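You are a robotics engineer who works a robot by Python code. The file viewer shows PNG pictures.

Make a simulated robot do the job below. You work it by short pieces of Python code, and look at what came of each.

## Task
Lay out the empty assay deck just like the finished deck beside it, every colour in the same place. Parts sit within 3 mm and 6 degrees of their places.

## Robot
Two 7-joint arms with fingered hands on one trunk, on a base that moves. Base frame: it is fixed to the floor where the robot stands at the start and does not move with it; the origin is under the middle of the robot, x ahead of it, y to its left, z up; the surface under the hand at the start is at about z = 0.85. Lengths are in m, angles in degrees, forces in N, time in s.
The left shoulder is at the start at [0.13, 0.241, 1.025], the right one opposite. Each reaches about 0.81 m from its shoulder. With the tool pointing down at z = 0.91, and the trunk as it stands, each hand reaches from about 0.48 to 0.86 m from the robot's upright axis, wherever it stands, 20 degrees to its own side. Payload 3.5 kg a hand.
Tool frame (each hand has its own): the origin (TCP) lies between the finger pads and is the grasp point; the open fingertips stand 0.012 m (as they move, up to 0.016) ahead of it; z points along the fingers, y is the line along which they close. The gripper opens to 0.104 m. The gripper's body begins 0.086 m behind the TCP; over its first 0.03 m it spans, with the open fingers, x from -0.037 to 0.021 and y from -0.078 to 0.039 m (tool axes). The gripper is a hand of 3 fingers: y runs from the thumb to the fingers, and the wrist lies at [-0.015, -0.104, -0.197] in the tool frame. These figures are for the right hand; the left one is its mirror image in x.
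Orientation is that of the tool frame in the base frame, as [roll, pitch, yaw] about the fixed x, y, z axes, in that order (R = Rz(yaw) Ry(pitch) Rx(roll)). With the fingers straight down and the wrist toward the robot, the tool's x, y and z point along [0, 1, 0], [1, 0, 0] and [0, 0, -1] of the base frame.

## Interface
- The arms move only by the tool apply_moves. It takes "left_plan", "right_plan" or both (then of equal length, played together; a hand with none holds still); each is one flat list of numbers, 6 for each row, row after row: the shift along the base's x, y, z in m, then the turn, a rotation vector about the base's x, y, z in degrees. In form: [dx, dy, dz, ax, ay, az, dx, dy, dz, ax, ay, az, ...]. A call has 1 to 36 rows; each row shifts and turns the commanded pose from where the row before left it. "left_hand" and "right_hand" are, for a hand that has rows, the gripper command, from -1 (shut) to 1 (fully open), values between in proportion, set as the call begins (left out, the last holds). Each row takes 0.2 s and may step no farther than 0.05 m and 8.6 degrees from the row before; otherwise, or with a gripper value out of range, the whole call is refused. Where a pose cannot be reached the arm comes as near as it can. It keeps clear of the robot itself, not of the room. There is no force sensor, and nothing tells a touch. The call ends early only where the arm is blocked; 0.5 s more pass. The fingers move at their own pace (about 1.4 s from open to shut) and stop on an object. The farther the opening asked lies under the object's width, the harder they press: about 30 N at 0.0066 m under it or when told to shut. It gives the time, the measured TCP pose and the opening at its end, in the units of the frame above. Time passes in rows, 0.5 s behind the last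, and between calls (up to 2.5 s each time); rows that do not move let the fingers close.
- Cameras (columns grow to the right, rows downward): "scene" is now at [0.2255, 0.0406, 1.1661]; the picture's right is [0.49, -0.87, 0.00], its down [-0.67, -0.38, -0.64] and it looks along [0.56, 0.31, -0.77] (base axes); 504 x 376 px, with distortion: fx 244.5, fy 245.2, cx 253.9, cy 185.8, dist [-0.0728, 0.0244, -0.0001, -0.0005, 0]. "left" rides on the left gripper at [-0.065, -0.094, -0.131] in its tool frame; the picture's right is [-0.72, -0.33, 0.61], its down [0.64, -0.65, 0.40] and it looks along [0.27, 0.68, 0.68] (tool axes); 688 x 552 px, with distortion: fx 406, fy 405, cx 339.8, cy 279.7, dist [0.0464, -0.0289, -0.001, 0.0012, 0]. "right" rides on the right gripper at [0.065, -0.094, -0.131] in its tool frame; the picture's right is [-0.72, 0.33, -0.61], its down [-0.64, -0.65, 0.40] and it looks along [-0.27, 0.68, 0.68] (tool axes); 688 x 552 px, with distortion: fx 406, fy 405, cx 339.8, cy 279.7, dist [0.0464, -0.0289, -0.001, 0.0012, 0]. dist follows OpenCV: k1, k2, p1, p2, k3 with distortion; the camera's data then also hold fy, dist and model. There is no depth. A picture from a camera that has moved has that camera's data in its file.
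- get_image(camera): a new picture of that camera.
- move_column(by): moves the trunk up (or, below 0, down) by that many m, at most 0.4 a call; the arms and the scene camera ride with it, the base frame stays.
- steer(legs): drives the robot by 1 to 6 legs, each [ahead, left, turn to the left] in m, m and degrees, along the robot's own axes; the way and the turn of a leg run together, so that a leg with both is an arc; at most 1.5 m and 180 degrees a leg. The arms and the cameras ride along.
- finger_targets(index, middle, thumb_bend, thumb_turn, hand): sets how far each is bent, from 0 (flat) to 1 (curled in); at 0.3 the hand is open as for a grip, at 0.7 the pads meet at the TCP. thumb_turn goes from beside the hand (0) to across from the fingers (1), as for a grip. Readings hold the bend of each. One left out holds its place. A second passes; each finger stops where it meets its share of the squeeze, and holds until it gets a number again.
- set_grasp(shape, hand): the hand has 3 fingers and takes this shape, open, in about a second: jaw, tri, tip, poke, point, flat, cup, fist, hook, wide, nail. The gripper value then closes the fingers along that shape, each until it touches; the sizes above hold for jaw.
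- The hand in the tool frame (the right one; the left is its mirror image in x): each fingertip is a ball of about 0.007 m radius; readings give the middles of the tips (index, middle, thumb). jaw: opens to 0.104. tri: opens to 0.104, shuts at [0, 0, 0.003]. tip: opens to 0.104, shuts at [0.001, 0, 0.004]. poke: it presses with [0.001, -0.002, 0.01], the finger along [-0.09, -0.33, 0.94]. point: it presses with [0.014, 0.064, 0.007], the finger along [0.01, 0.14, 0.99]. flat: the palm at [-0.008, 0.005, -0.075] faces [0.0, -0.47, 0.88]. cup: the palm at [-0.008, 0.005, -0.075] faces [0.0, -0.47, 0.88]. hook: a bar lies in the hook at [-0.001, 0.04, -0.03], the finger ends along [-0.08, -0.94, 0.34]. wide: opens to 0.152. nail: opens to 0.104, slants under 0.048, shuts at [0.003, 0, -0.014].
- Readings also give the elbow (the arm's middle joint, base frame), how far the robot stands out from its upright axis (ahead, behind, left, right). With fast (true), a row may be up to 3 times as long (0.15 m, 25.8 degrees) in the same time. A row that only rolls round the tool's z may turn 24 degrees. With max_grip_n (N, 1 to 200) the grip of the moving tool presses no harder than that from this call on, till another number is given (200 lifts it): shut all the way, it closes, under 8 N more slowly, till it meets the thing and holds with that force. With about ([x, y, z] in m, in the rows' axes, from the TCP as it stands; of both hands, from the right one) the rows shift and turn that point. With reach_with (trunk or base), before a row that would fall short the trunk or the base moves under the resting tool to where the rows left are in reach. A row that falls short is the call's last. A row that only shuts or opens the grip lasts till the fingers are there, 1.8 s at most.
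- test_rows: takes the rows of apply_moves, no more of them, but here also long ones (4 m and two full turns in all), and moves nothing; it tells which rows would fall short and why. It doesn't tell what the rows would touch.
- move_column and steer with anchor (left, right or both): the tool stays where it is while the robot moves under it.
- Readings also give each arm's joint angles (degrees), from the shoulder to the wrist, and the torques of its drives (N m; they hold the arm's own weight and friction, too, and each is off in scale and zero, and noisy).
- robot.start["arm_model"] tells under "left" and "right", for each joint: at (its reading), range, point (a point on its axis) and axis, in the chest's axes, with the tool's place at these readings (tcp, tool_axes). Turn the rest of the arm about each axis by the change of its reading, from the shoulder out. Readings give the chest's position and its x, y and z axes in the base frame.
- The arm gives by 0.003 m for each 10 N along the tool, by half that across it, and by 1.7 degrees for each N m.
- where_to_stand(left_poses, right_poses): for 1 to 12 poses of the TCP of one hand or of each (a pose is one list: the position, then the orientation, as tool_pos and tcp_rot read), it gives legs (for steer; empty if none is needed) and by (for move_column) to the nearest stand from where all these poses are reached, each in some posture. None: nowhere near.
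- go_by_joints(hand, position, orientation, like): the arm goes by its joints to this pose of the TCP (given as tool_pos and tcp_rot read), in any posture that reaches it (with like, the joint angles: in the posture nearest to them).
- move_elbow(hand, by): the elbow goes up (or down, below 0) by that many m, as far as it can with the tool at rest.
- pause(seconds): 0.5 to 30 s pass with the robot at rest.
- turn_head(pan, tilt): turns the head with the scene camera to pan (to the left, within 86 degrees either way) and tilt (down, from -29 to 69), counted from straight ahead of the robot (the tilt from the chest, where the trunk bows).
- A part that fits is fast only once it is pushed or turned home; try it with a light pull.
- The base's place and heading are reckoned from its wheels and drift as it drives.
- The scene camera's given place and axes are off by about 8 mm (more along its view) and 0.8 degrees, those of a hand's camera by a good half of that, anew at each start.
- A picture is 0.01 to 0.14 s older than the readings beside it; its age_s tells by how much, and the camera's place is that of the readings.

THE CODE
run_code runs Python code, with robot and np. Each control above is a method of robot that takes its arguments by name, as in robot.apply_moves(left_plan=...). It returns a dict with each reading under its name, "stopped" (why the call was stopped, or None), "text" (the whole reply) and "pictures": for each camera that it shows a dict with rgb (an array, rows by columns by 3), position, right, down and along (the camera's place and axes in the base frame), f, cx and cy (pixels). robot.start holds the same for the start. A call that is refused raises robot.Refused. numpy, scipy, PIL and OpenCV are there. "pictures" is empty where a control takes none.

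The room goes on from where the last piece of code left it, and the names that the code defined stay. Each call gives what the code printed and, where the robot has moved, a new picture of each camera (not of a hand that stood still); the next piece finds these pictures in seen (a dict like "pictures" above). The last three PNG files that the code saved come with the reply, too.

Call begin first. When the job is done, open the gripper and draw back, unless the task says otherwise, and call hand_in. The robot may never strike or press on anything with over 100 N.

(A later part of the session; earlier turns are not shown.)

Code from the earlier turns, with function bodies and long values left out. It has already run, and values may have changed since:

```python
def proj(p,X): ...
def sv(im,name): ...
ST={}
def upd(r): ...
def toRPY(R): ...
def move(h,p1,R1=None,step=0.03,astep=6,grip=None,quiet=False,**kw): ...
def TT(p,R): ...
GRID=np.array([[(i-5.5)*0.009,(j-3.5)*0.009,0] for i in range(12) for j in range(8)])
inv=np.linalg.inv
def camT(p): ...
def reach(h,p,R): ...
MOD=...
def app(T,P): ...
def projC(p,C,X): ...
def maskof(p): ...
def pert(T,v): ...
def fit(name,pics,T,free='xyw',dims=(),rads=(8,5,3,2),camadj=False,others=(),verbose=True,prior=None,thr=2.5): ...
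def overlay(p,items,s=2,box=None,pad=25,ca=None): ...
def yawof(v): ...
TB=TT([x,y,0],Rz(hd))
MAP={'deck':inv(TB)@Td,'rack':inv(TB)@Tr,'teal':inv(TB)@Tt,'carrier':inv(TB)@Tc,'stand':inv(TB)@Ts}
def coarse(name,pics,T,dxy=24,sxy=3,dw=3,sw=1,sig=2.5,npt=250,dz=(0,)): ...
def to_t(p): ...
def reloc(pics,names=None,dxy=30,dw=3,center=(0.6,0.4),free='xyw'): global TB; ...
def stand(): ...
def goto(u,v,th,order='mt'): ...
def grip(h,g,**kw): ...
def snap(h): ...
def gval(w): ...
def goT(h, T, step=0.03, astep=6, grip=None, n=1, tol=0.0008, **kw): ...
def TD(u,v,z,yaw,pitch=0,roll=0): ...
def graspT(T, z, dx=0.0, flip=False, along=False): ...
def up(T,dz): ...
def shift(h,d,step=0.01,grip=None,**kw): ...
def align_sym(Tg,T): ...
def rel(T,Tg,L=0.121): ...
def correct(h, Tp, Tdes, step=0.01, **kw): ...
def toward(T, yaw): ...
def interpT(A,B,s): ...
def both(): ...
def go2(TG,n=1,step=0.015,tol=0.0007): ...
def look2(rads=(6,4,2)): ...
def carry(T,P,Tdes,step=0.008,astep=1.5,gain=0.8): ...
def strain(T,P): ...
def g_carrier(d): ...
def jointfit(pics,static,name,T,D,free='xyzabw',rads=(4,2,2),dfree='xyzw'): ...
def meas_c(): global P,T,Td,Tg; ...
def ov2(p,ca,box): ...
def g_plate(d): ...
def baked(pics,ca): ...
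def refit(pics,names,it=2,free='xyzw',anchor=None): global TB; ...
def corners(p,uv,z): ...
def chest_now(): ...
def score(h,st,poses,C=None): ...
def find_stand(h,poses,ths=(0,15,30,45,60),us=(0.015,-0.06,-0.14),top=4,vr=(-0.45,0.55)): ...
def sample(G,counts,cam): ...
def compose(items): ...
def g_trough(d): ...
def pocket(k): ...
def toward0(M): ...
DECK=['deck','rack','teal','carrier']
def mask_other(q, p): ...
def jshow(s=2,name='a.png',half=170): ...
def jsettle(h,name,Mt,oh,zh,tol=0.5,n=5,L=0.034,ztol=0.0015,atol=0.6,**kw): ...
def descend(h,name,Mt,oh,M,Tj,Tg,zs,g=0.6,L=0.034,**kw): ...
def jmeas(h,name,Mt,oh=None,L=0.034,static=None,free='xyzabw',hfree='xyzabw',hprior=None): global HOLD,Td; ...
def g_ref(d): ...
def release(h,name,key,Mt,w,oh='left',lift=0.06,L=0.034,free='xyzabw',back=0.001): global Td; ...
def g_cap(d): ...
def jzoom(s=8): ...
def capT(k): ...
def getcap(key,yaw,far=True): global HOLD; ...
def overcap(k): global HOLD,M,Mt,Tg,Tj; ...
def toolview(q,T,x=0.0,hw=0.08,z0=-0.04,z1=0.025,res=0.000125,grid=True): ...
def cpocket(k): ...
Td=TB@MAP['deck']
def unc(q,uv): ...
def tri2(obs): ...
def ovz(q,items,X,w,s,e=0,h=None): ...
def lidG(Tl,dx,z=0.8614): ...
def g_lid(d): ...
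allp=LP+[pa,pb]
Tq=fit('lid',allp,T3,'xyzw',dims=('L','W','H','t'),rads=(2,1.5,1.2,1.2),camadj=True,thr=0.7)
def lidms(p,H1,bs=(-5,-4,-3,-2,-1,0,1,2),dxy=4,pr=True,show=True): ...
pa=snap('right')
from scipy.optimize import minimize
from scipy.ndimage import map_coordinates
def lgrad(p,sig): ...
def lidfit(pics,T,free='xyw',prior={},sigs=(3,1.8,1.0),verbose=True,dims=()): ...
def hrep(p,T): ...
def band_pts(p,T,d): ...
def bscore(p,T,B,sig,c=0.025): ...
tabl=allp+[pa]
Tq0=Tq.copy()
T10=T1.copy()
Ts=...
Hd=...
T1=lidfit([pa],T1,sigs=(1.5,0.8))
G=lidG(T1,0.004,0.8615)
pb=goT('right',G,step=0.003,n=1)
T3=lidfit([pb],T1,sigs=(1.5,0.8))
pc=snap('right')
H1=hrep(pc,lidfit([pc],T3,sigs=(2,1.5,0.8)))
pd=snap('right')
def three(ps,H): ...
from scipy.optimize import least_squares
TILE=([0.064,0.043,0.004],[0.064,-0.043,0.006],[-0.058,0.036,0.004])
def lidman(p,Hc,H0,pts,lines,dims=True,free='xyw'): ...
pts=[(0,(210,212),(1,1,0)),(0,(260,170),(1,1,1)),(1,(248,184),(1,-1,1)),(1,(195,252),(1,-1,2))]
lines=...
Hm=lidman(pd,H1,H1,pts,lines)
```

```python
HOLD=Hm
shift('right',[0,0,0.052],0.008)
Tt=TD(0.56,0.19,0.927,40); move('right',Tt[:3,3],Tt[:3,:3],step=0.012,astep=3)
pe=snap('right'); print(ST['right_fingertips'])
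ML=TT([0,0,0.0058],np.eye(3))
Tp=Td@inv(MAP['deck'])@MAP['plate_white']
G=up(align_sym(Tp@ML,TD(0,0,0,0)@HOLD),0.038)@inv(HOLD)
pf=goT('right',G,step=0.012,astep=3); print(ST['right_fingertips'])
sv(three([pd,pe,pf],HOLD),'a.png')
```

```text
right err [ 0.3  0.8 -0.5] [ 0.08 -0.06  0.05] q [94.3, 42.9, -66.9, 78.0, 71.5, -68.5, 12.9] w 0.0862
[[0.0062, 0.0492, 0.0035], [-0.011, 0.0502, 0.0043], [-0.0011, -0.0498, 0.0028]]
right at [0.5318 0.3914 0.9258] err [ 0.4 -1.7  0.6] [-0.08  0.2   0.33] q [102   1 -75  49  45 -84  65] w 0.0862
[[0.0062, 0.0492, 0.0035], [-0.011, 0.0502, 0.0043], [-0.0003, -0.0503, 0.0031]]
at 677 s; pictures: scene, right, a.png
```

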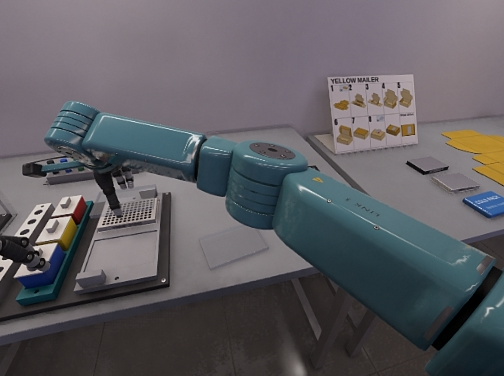

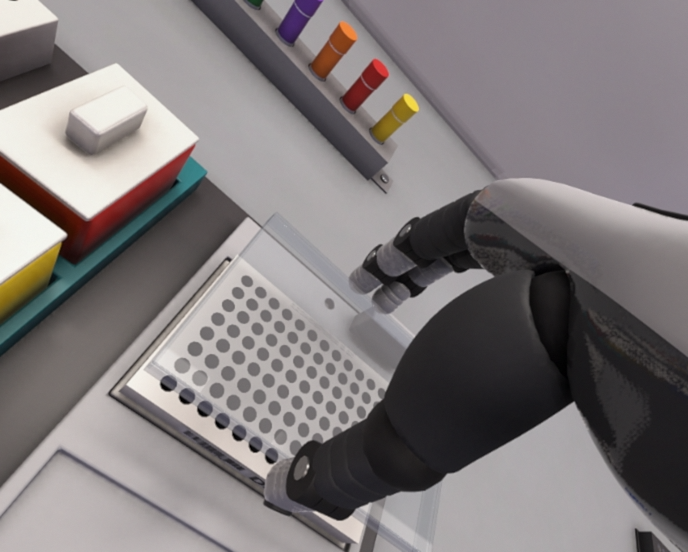

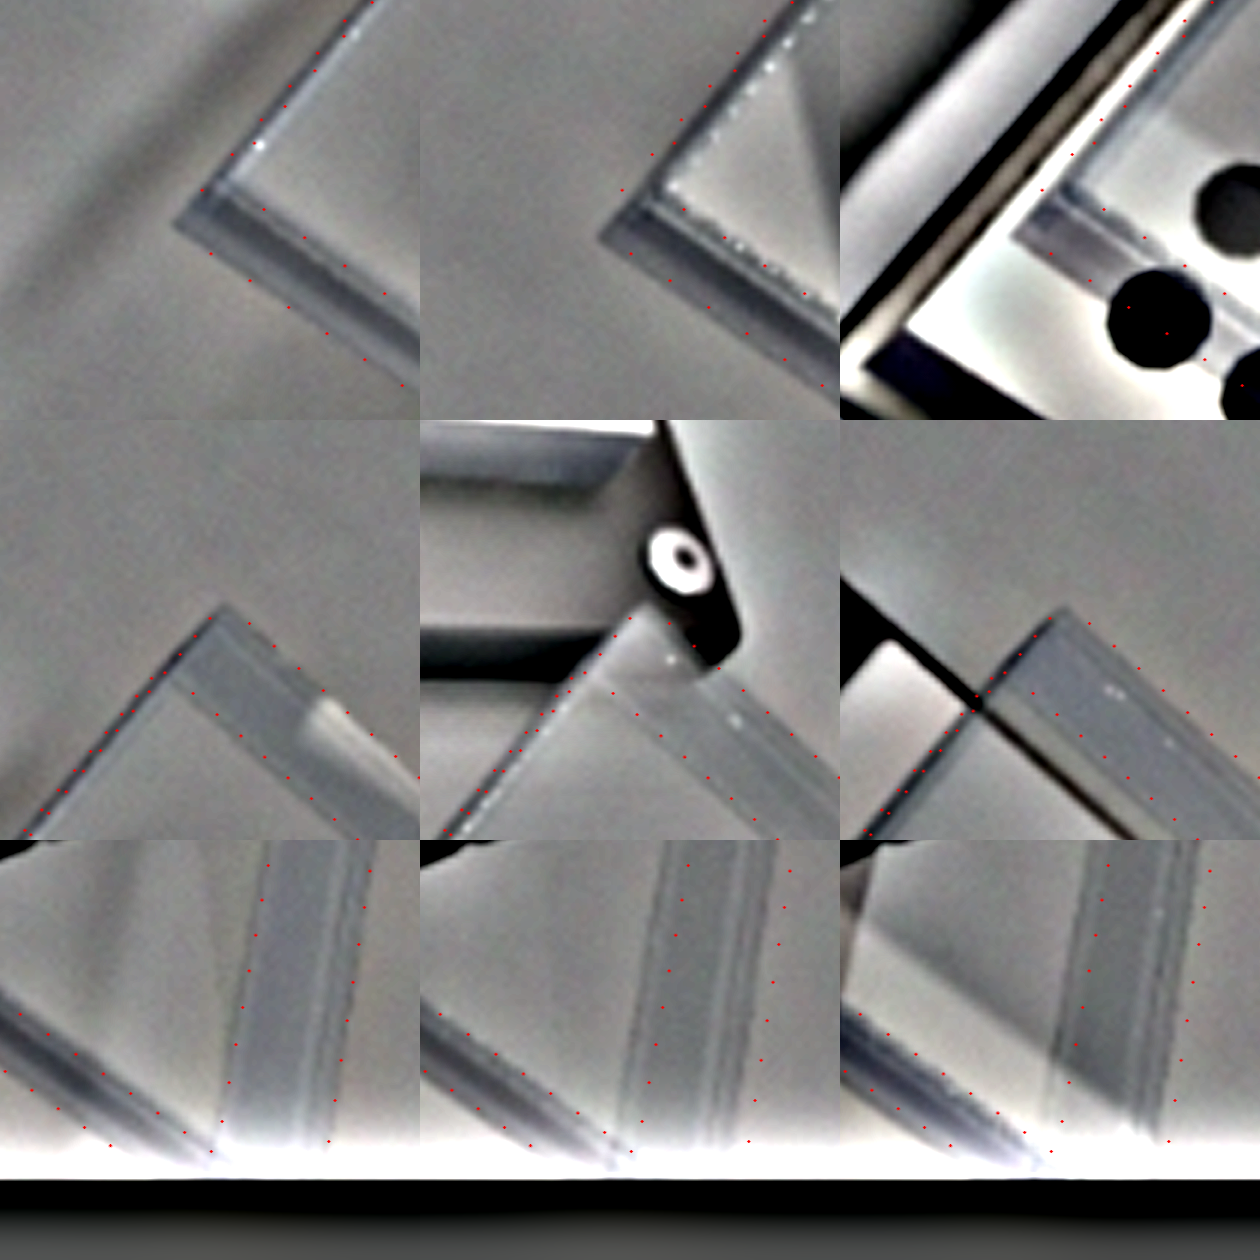

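```python
pts=[(0,(171,236),(1,1,0)),(0,(223,192),(1,1,1)),(1,(222,186),(1,-1,1)),(1,(168,258),(1,-1,2))]
lines=[(1,(345,420),(1,-1,2),(-1,-1,2)),(1,(420,365),(1,-1,1),(-1,-1,1)),
 (2,(360,0),(-1,1,1),(-1,-1,1)),(2,(318,300),(-1,1,1),(-1,-1,1)),(2,(250,0),(-1,1,2),(-1,-1,2)),(2,(208,280),(-1,1,2),(-1,-1,2)),(2,(0,245),(1,1,0),(-1,1,0)),(2,(0,165),(1,1,1),(-1,1,1))]
Ha=lidman(pf,HOLD,HOLD,pts,lines,dims=False,free='xyzabw')
Hb=lidman(pf,HOLD,HOLD,pts,lines,dims=False,free='xyzbw')
HOLD=Hb
def g_wells(d):
    return dict(segs=[],circ=[((x*1000,y*1000,d['H']),d['r']) for x,y,_ in GRID[::2]],boxes=[])
MOD['wells']=(g_wells,dict(MOD['plate'][1]))
def lmeas(h,key,show=False):
    global Tp
    p=snap(h); Tp=fit('wells',[p],Tp,'xyzw',rads=(4,2,2),verbose=False,prior=dict(z=0.7)); print(np.round(fit.q,2),'plate',to_t(Tp[:3,3]).round(4),end='')
    Tj=p['T']@HOLD; Tg=align_sym(Tp@ML,Tj); M=rel(Tj,Tg,0.064); lmeas.p=p
    return M,Tj,Tg
def lsettle(h,key,zh,tol=0.5,n=4):
    for k in range(n):
        M,Tj,Tg=lmeas(h,key); e=[app(M,[s*0.064,0,0])-[s*0.064,0,zh] for s in(1,-1)]
        if (max(np.linalg.norm(x[:2]) for x in e)*1000<tol and abs(M[2,3]-zh)<0.0015 and np.abs(toRPY(M[:3,:3])[:2]).max()<0.5) or k==n-1: break
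        Tdes=up(Tg,zh); g=1 if np.linalg.norm(Tdes[:3,3]-Tj[:3,3])>0.003 else 0.75
        correct(h,Tj,interpT(Tj,Tdes,g),0.005)
    return M,Tj,Tg
M,Tj,Tg=lsettle('right','plate_white',0.022,tol=1,n=2)
M,Tj,Tg=lsettle('right','plate_white',0.0115,tol=0.55,n=5)
sv(three([lmeas.p],HOLD),'a.png'); pl=snap('left'); sv(ovz(pl,[('lid',Tj)],Tj[:3,3],170,6),'b.png')
```

```text
[-0.   0.   0.4 -0.1  0.1  0.  -0.4 -0.3  0.2 -0.4  0.   0.5 -1.3 -0.   0.5 -1.1] {}
   in tool [-5.   0.4 12.9] [0.81 0.84 0.07]
[ 0.  -0.2 -0.4 -0.2 -0.   0.6 -0.1  0.2  0.4 -0.4 -0.3  0.8 -1.9 -0.1  1.7 -0.4] {}
   in tool [-5.2  1.2 13.5] [-0.05 -0.11  0.21]
[740.     0.29   0.99] plate [0.532  0.3889 0.8699] rel mid [-2.75 -1.08 36.64] ends [-2.75 -0.77 36.48] [-2.75 -1.4  36.81] rpy [-0.35  0.15  0.28]
[684.     0.31   0.99] plate [0.5314 0.389  0.8699] rel mid [ 0.08  0.86 23.27] ends [ 0.08  0.9  23.33] [ 0.08  0.81 23.22] rpy [ 0.12 -0.05  0.04]
[684.     0.31   0.99] plate [0.5314 0.389  0.8699] rel mid [ 0.08  0.85 23.27] ends [ 0.08  0.9  23.33] [ 0.08  0.81 23.21] rpy [ 0.12 -0.05  0.04]
[624.     0.35   0.98] plate [0.5323 0.3882 0.8703] rel mid [ 0.47 -0.84  9.91] ends [ 0.47 -0.82  9.89] [ 0.47 -0.86  9.92] rpy [0.17 0.02 0.02]
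[638.     0.33   0.96] plate [0.5323 0.3891 0.87  ] rel mid [-0.35 -0.72 10.89] ends [-0.35 -0.65 10.69] [-0.35 -0.79 11.09] rpy [-0.36  0.18  0.06]
[630.     0.34   0.98] plate [0.5319 0.389  0.8706] rel mid [ 1.    0.11 11.96] ends [ 1.    0.13 11.95] [ 1.    0.09 11.97] rpy [0.1  0.01 0.02]
[643.     0.33   0.95] plate [0.5323 0.3884 0.8703] rel mid [-0.33 -0.56 11.61] ends [-0.33 -0.54 11.56] [-0.33 -0.58 11.66] rpy [0.13 0.04 0.02]
at 681 s; pictures: scene, right, a.png, b.png
```

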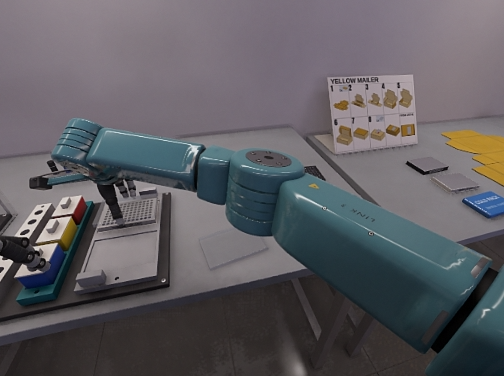

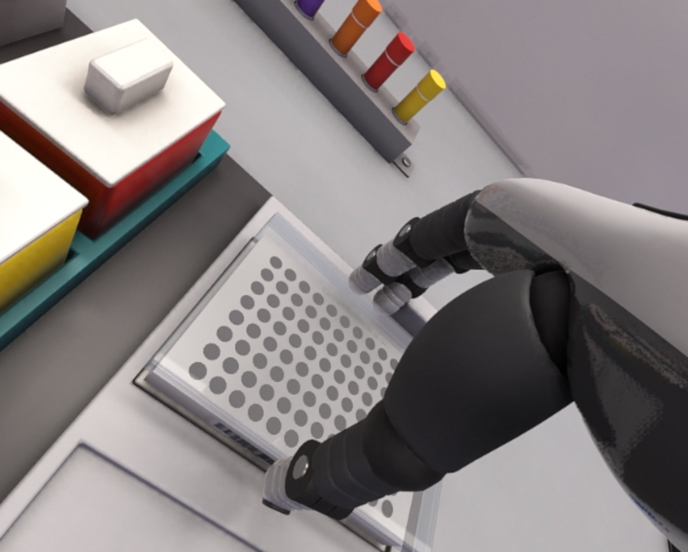

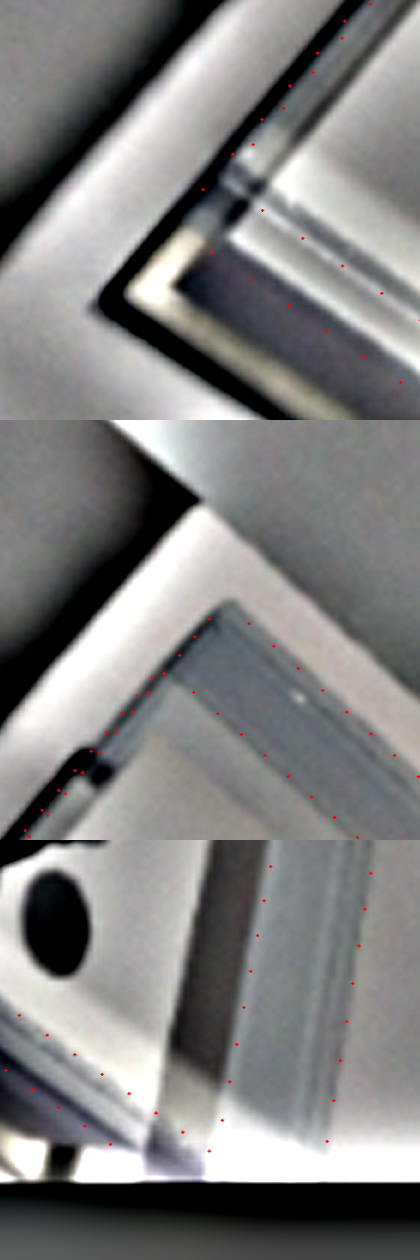

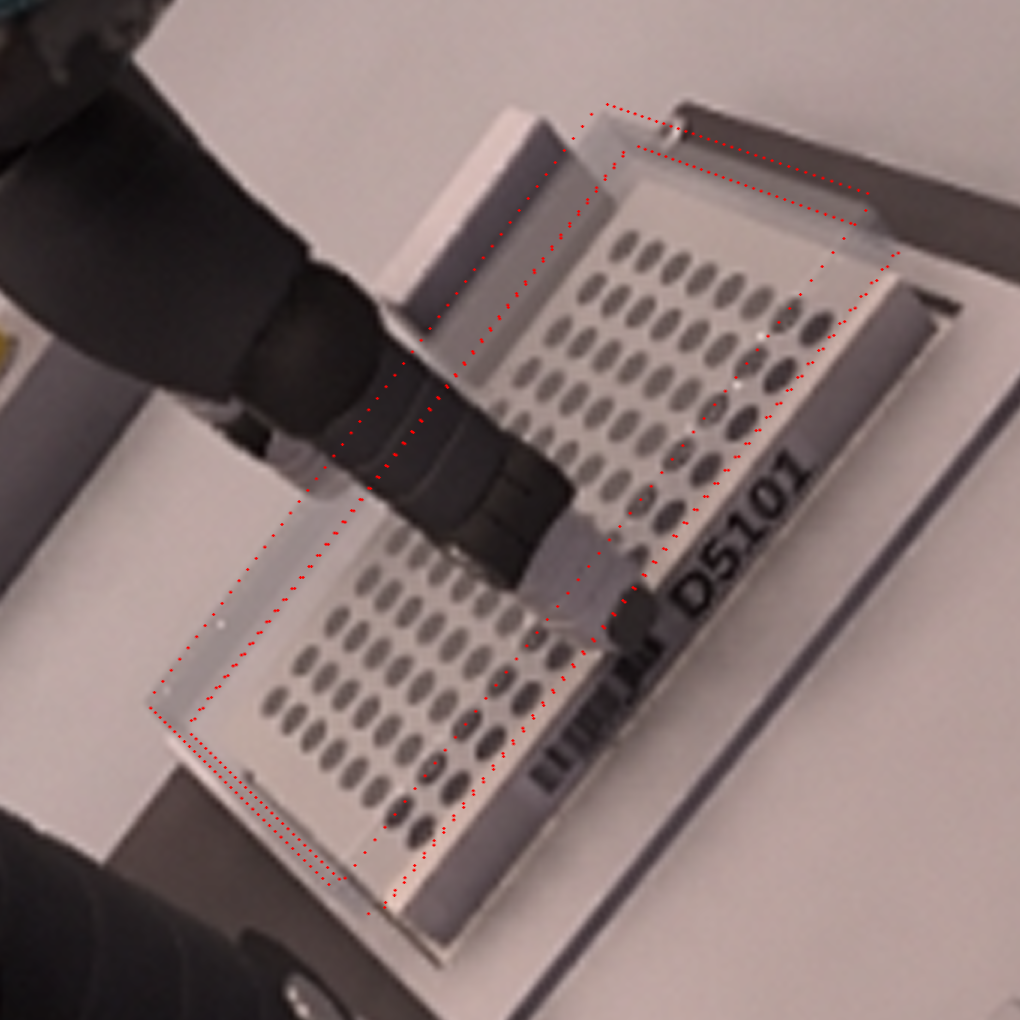

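```python
PS=[lmeas.p]
for z in (0.0065,0.003):
    d=up(Tg,z)[:3,3]-Tj[:3,3]; d[:2]*=0.6; shift('right',d,0.002); M,Tj,Tg=lmeas('right','plate_white'); PS.append(lmeas.p); print(ST['right_fingertips'])
sv(three(PS,HOLD),'a.png'); pl=snap('left'); sv(ovz(pl,[],Tj[:3,3],170,6),'b.png')
```

```text
[621.     0.34   0.94] plate [0.5321 0.3892 0.8698] rel mid [-0.76 -0.31  5.58] ends [-0.76 -0.34  5.5 ] [-0.76 -0.27  5.65] rpy [ 0.12  0.07 -0.03]
[[0.0062, 0.0492, 0.0035], [-0.0113, 0.0501, 0.004], [-0.0012, -0.0496, 0.0035]]
[607.     0.36   0.96] plate [0.5318 0.3888 0.8701] rel mid [-0.56 -0.19  3.05] ends [-0.56 -0.26  3.  ] [-0.56 -0.12  3.09] rpy [ 0.14  0.04 -0.06]
[[0.0062, 0.0492, 0.0035], [-0.0113, 0.0501, 0.004], [-0.0001, -0.0497, 0.0021]]
at 683 s; pictures: scene, right, a.png, b.png
```

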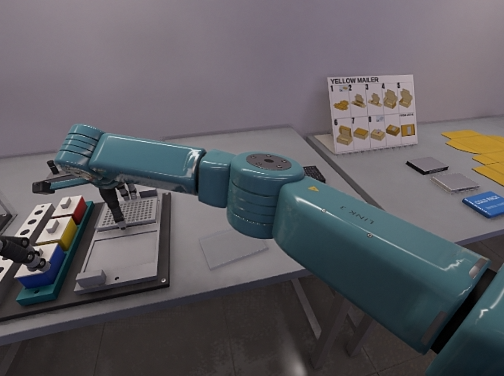

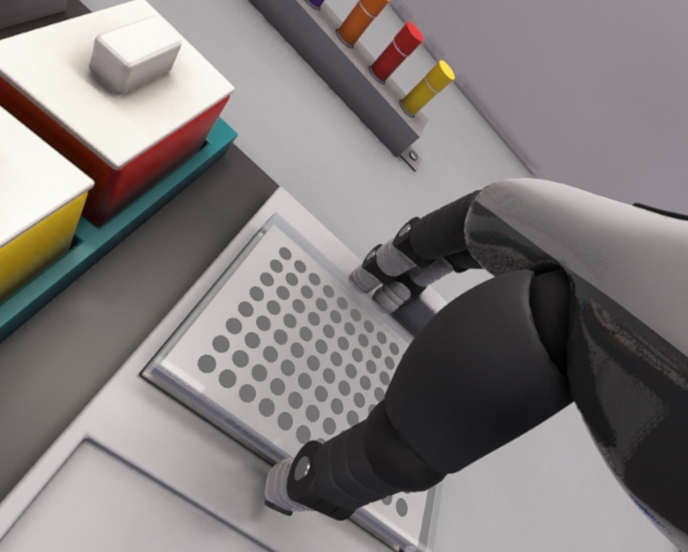

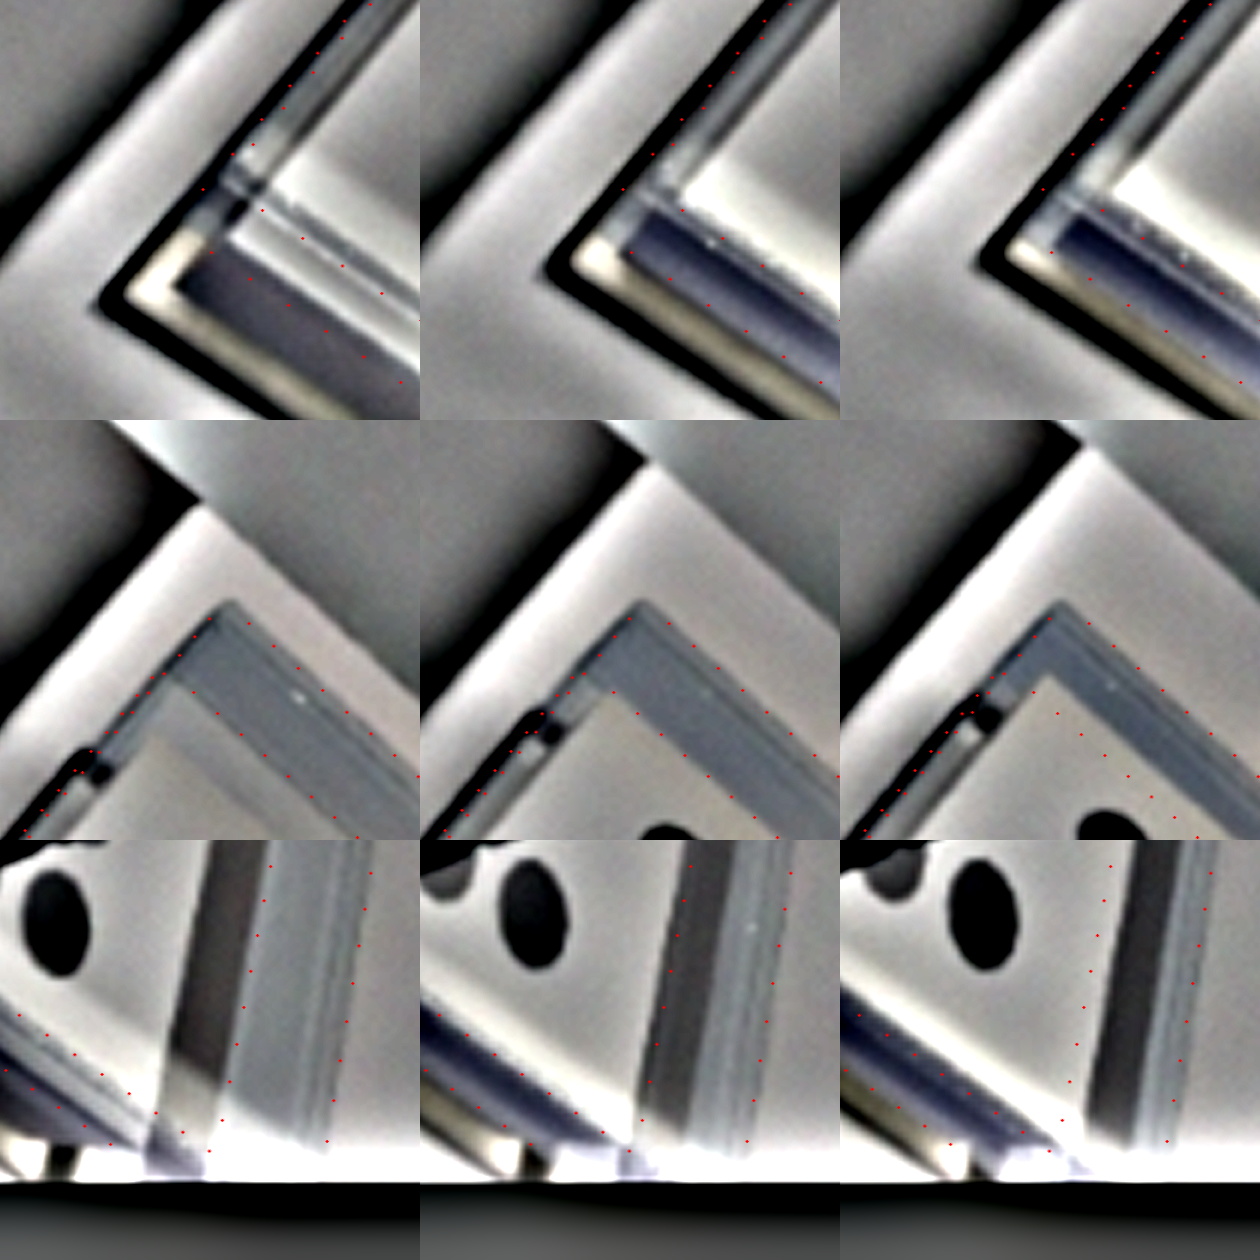

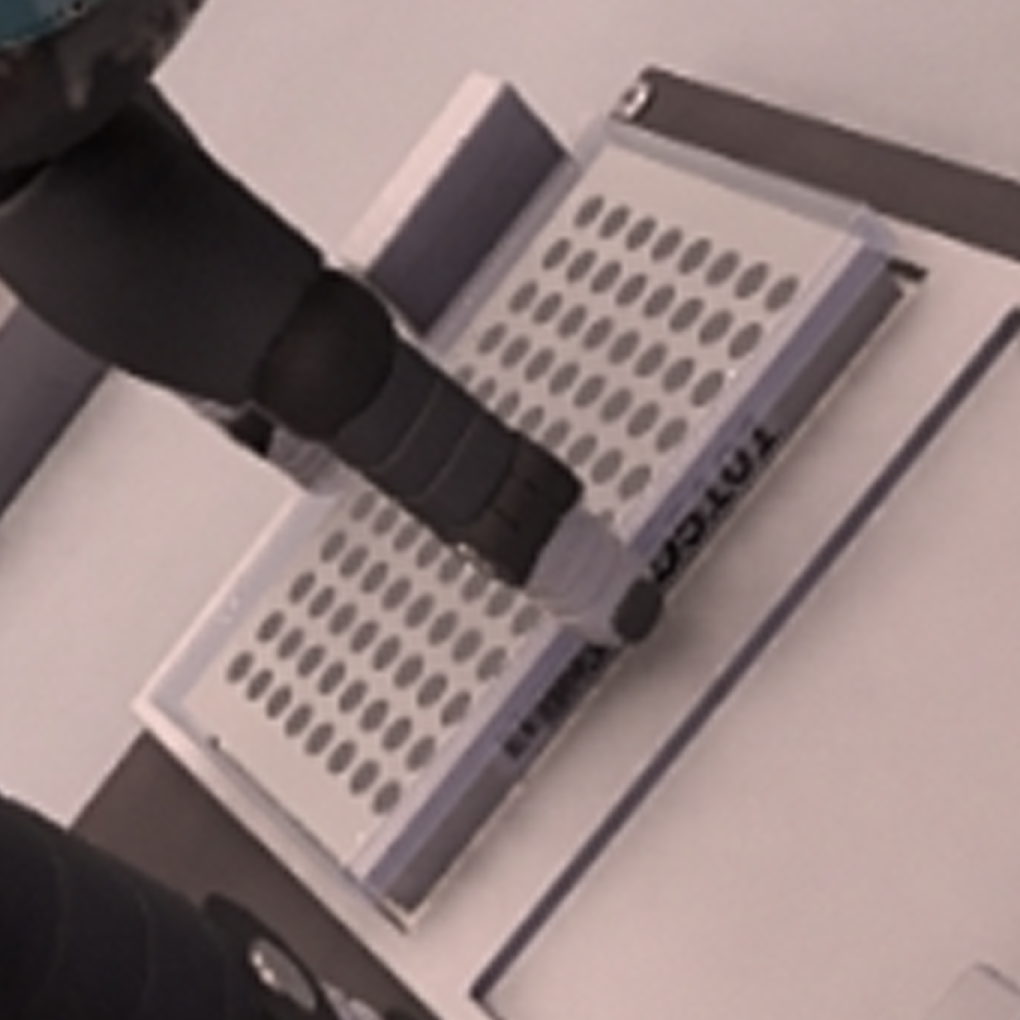

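```python
PS=[lmeas.p]
d=up(Tg,-0.0003)[:3,3]-Tj[:3,3]; d[:2]*=0.6; shift('right',d,0.002); M,Tj,Tg=lmeas('right','plate_white'); PS.append(lmeas.p); print(ST['right_fingertips'])
pl0=snap('left')
grip('right',gval(0.094)); PS.append(snap('right')); shift('right',[0,0,0.05],0.01)
sv(three(PS,HOLD),'a.png'); pl=snap('left'); sv(np.hstack([ovz(pl0,[],Tj[:3,3],160,5),ovz(pl,[],Tj[:3,3],160,5)]),'b.png')
```

```text
[593.     0.36   0.96] plate [0.5324 0.3883 0.8705] rel mid [ 0.22 -0.48 -0.02] ends [ 0.22 -0.59 -0.1 ] [ 0.22 -0.37  0.06] rpy [ 0.12  0.07 -0.1 ]
[[0.0062, 0.0492, 0.0035], [-0.0113, 0.0501, 0.004], [-0.0001, -0.0497, 0.0021]]
at 686 s; pictures: scene, right, a.png, b.png
```

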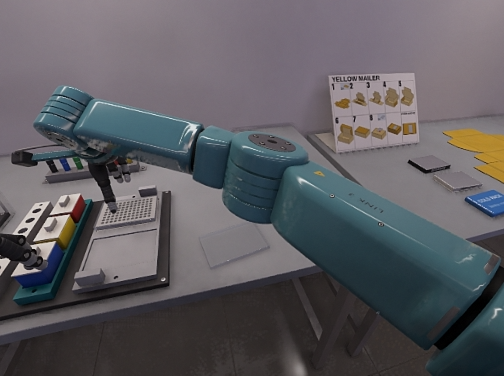

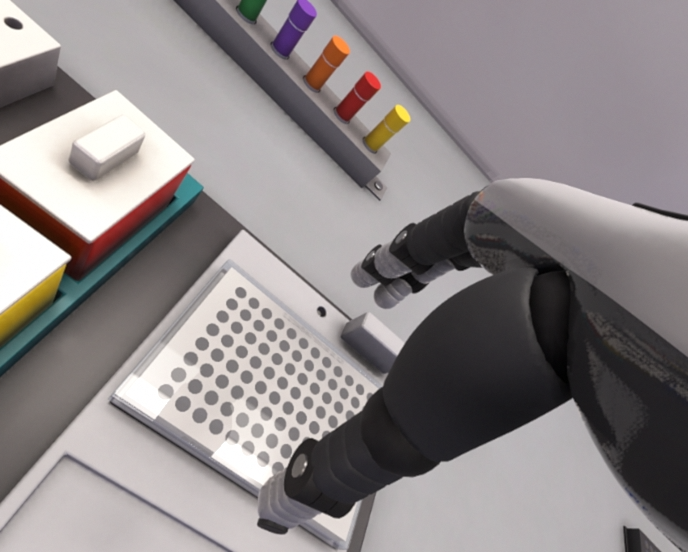

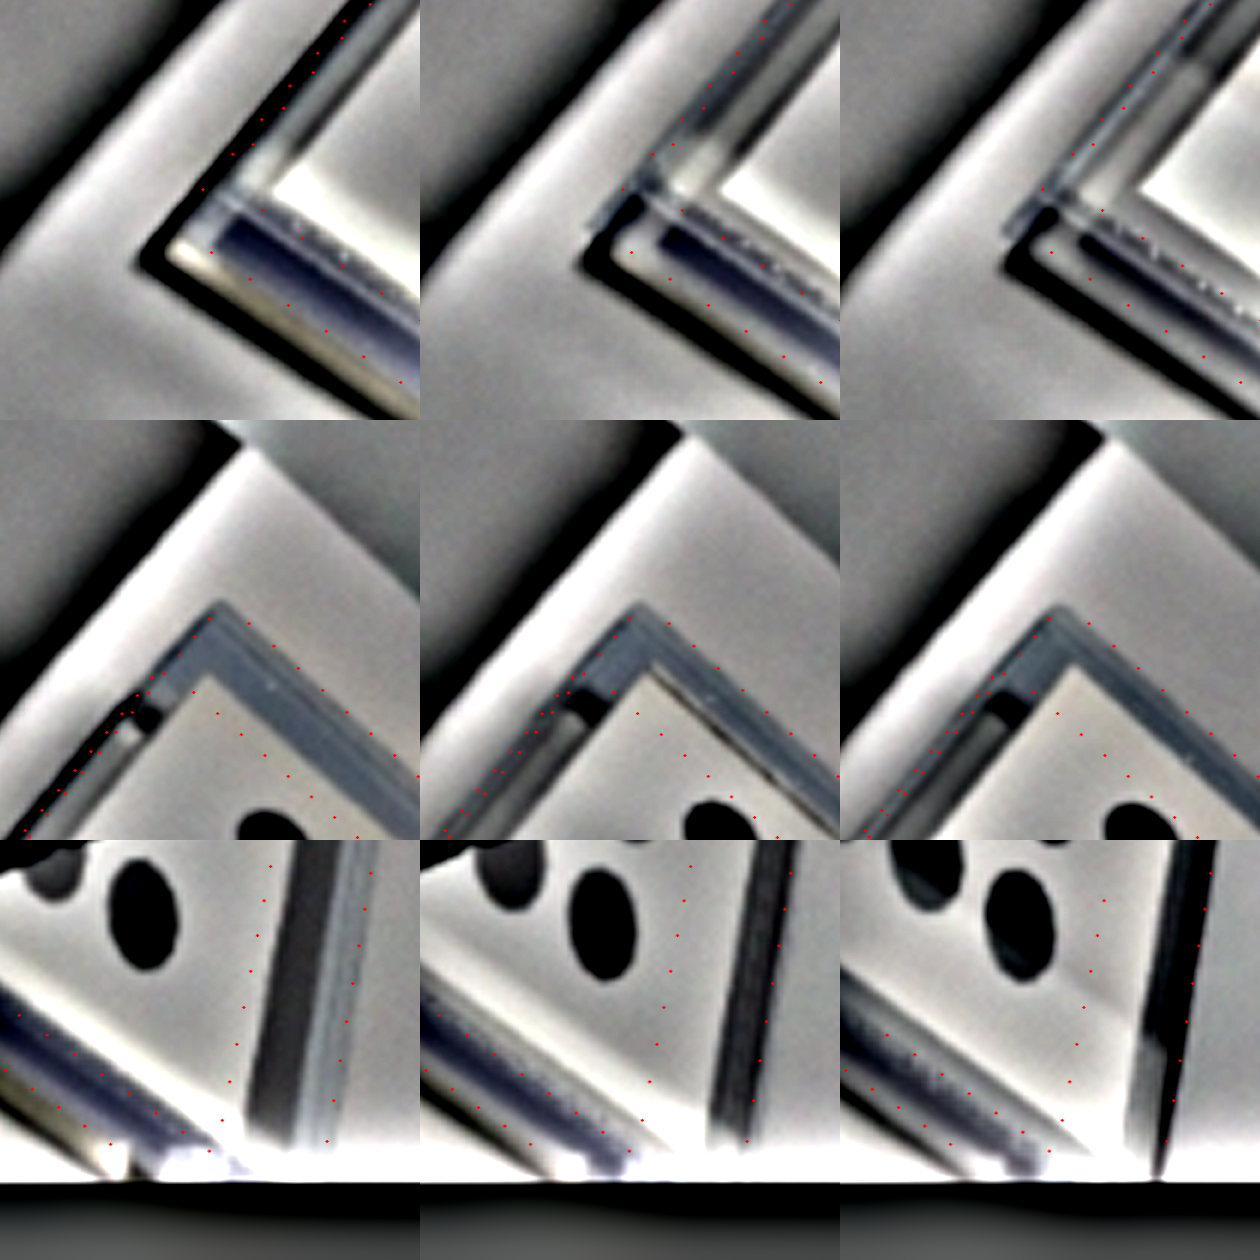

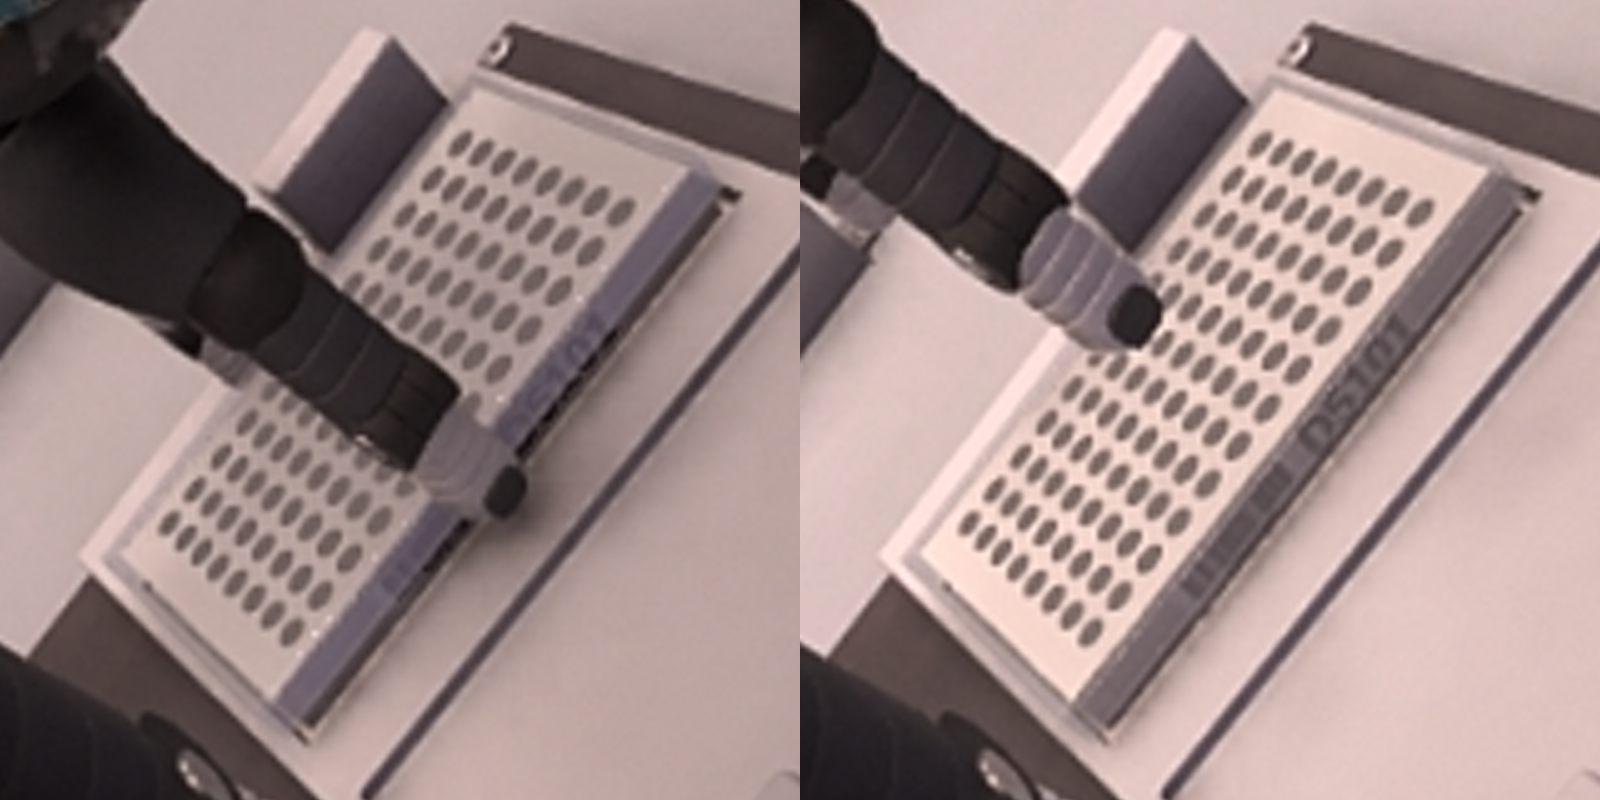

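```python
shift('right',[0,0,0.03],0.02)
s0=stand(); C=chest_now(); out=[]
for st in [tuple(s0),(-0.1,0.1,20),(-0.1,0.0,20),(-0.1,0.1,10),(-0.1,0.05,30),(-0.05,0.1,25)]:
    sp=score('right',st,[(0.6135,-0.084,0.864,-4.65),(0.6135,-0.084,0.93,-4.65)],C); sl=score('left',st,[(0.4217,0.3866,0.884,0),(0.4217,0.3866,0.95,0)],C); best_=[]
    for (u,v) in [(0.42,-0.02),(0.45,0.02),(0.5,0.03),(0.55,0.08),(0.55,0.18),(0.6,0.12),(0.53,0.13)]:
        for th in (100,110,120,130):
            a=score('right',st,[(u,v,0.864,th),(u,v,0.93,th)],C)
            if a<5: continue
            b=score('left',st,[(u,v,0.864,th-180),(u,v,0.93,th-180)],C); best_.append((round(min(a,b)),round(a),round(b),u,v,th))
    best_.sort(reverse=True); print(np.round(st,2),round(sp),round(sl),best_[:4])
```

```text
[-0.16  0.2  20.05] 43 34 [(-1, 24, -1, 0.45, 0.02, 100), (-1, 24, -1, 0.42, -0.02, 100), (-1, 23, -1, 0.53, 0.13, 100), (-1, 21, -1, 0.55, 0.18, 100)]
[-0.1  0.1 20. ] 33 33 [(0, 18, 0, 0.45, 0.02, 130), (0, 15, 0, 0.53, 0.13, 130), (-1, 33, -1, 0.45, 0.02, 100), (-1, 32, -1, 0.42, -0.02, 100)]
[-0.1  0.  20. ] 29 37 [(17, 22, 17, 0.45, 0.02, 130), (16, 26, 16, 0.45, 0.02, 120), (15, 23, 15, 0.42, -0.02, 130), (14, 30, 14, 0.45, 0.02, 110)]
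[-0.1  0.1 10. ] 34 28 [(18, 24, 18, 0.53, 0.13, 110), (17, 18, 17, 0.45, 0.02, 130), (16, 22, 16, 0.45, 0.02, 120), (15, 26, 15, 0.45, 0.02, 110)]
[-0.1   0.05 30.  ] 31 37 [(-1, 34, -1, 0.5, 0.03, 100), (-1, 33, -1, 0.55, 0.18, 100), (-1, 33, -1, 0.53, 0.13, 100), (-1, 33, -1, 0.45, 0.02, 110)]
[-0.05  0.1  25.  ] 29 31 [(8, 20, 8, 0.55, 0.18, 130), (5, 21, 5, 0.53, 0.13, 130), (3, 25, 3, 0.55, 0.18, 120), (2, 25, 2, 0.53, 0.13, 120)]
at 687 s; pictures: scene, right
```

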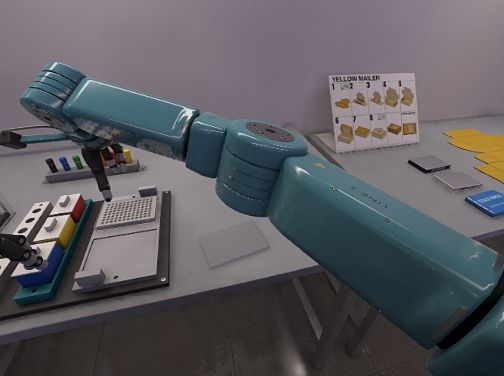

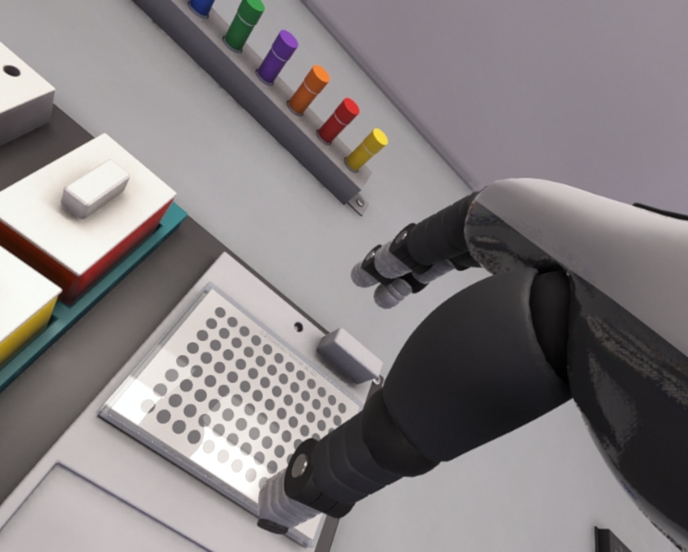

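```python
for st in [(-0.1,0.12,0),(-0.05,0.12,0),(-0.1,0.12,5),(-0.05,0.1,5),(-0.14,0.12,0),(-0.1,0.05,5)]:
    sp=score('right',st,[(0.6135,-0.084,0.864,-4.65),(0.6135,-0.084,0.93,-4.65)],C); sl=score('left',st,[(0.4217,0.3866,0.884,0),(0.4217,0.3866,0.95,0)],C); best_=[]
    for (u,v) in [(0.45,0.02),(0.55,0.08),(0.55,0.18),(0.55,0.12)]:
        for th in (80,90,100,110):
            a=score('right',st,[(u,v,0.864,th),(u,v,0.93,th)],C)
            if a<5: continue
            b=score('left',st,[(u,v,0.864,th-180),(u,v,0.93,th-180)],C); best_.append((round(min(a,b)),round(a),round(b),u,v,th))
    best_.sort(reverse=True); print(np.round(st,2),round(sp),round(sl),best_[:4])
```

```text
[-0.1   0.12  0.  ] 38 18 [(26, 28, 26, 0.45, 0.02, 100), (24, 32, 24, 0.45, 0.02, 90), (24, 24, 28, 0.45, 0.02, 110), (21, 35, 21, 0.45, 0.02, 80)]
[-0.05  0.12  0.  ] 33 7 [(34, 34, 34, 0.55, 0.12, 90), (30, 30, 30, 0.45, 0.02, 100), (29, 37, 29, 0.55, 0.12, 80), (29, 34, 29, 0.45, 0.02, 90)]
[-0.1   0.12  5.  ] 36 23 [(20, 24, 20, 0.45, 0.02, 110), (18, 29, 18, 0.45, 0.02, 100), (15, 33, 15, 0.45, 0.02, 90), (11, 36, 11, 0.45, 0.02, 80)]
[-0.05  0.1   5.  ] 31 12 [(30, 31, 30, 0.55, 0.18, 90), (30, 30, 30, 0.55, 0.12, 100), (27, 35, 27, 0.55, 0.12, 90), (27, 28, 27, 0.45, 0.02, 110)]
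[-0.14  0.12  0.  ] 38 27 [(21, 26, 21, 0.45, 0.02, 100), (21, 21, 24, 0.45, 0.02, 110), (18, 30, 18, 0.45, 0.02, 90), (12, 35, 12, 0.45, 0.02, 80)]
[-0.1   0.05  5.  ] 34 26 [(29, 31, 29, 0.45, 0.02, 100), (27, 35, 27, 0.45, 0.02, 90), (27, 27, 31, 0.45, 0.02, 110), (24, 37, 24, 0.45, 0.02, 80)]
at 687 s; pictures: none, as the robot has not moved
```

```python
Tt=TD(0.48,0.18,1.0,15); move('right',Tt[:3,3],Tt[:3,:3],grip=1)
Tt=TD(0.24,0.55,1.04,10); move('left',Tt[:3,3],Tt[:3,:3])
goto(-0.10,0.06,3)
upd(robot.turn_head(pan=5,tilt=38))
Tt=TD(0.40,0.30,1.0,5); print(reach('left',Tt[:3,3],Tt[:3,:3])); move('left',Tt[:3,3],Tt[:3,:3])
reloc([snap('left')],names=DECK+['stand'],dxy=21,dw=2.25); print(stand())
Tb=toward(TB@MAP['plate_black'],85); G=graspT(Tb,0.864,0.0025)
Tt=up(G,0.09); move('right',Tt[:3,3],Tt[:3,:3]); p1=snap('right')
Tb=coarse('plate',[p1],Tb,6,1,2,1,1.5); print(coarse.v); Tb=fit('plate',[p1],Tb,'xyw',rads=(3,2,2))
sv(overlay(p1,[('plate',Tb)],2),'a.png')
```

```text
right err [-0.4 -0.1 -0.5] [ 0.44 -0.23 -0.25] q [101.6, 47.1, -64.4, 104.2, 61.7, -93.4, 55.1] w 0.1014
left err [ 0.2 -2.9 -1.1] [-0.14 -0.48  0.05] q [136.3, 54.6, -94.8, 122.3, 85.4, -78.3, 60.0] w 0.0981
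stand [-0.104  0.059  3.648] out [0.675, 0.24, 0.533, 0.518]
(np.float64(0.0), 21, array([129.,  54., -95., 123.,  76., -82.,  71.]))
left err [-0.2 -0.9  1.1] [-0.39 -0.11 -0.15] q [132.4, 54.2, -98.6, 123.2, 76.9, -80.2, 71.7] w 0.0981
reloc shift [-1.5  2.5  0. ] 0.41 q [1378.      0.23    0.89]
[-0.10580808  0.06170221  3.2346575 ]
right err [-0.4  0.  -1.8] [ 0.28  0.23 -0.21] q [100.3, 26.1, -68.7, 71.9, 52.2, -83.2, 49.1] w 0.1014
(np.float64(-1.0), np.float64(0.0), np.int64(0), np.float64(0.0))
plate n 492 med|r| 0.23 in<0.7 0.80 pos(r) [ 0.7089 -0.1861  0.8497] rpy(r) [ 0.    0.   82.03] sd [0.06 0.07 0.09]
at 696 s; pictures: scene, right, left, a.png
```

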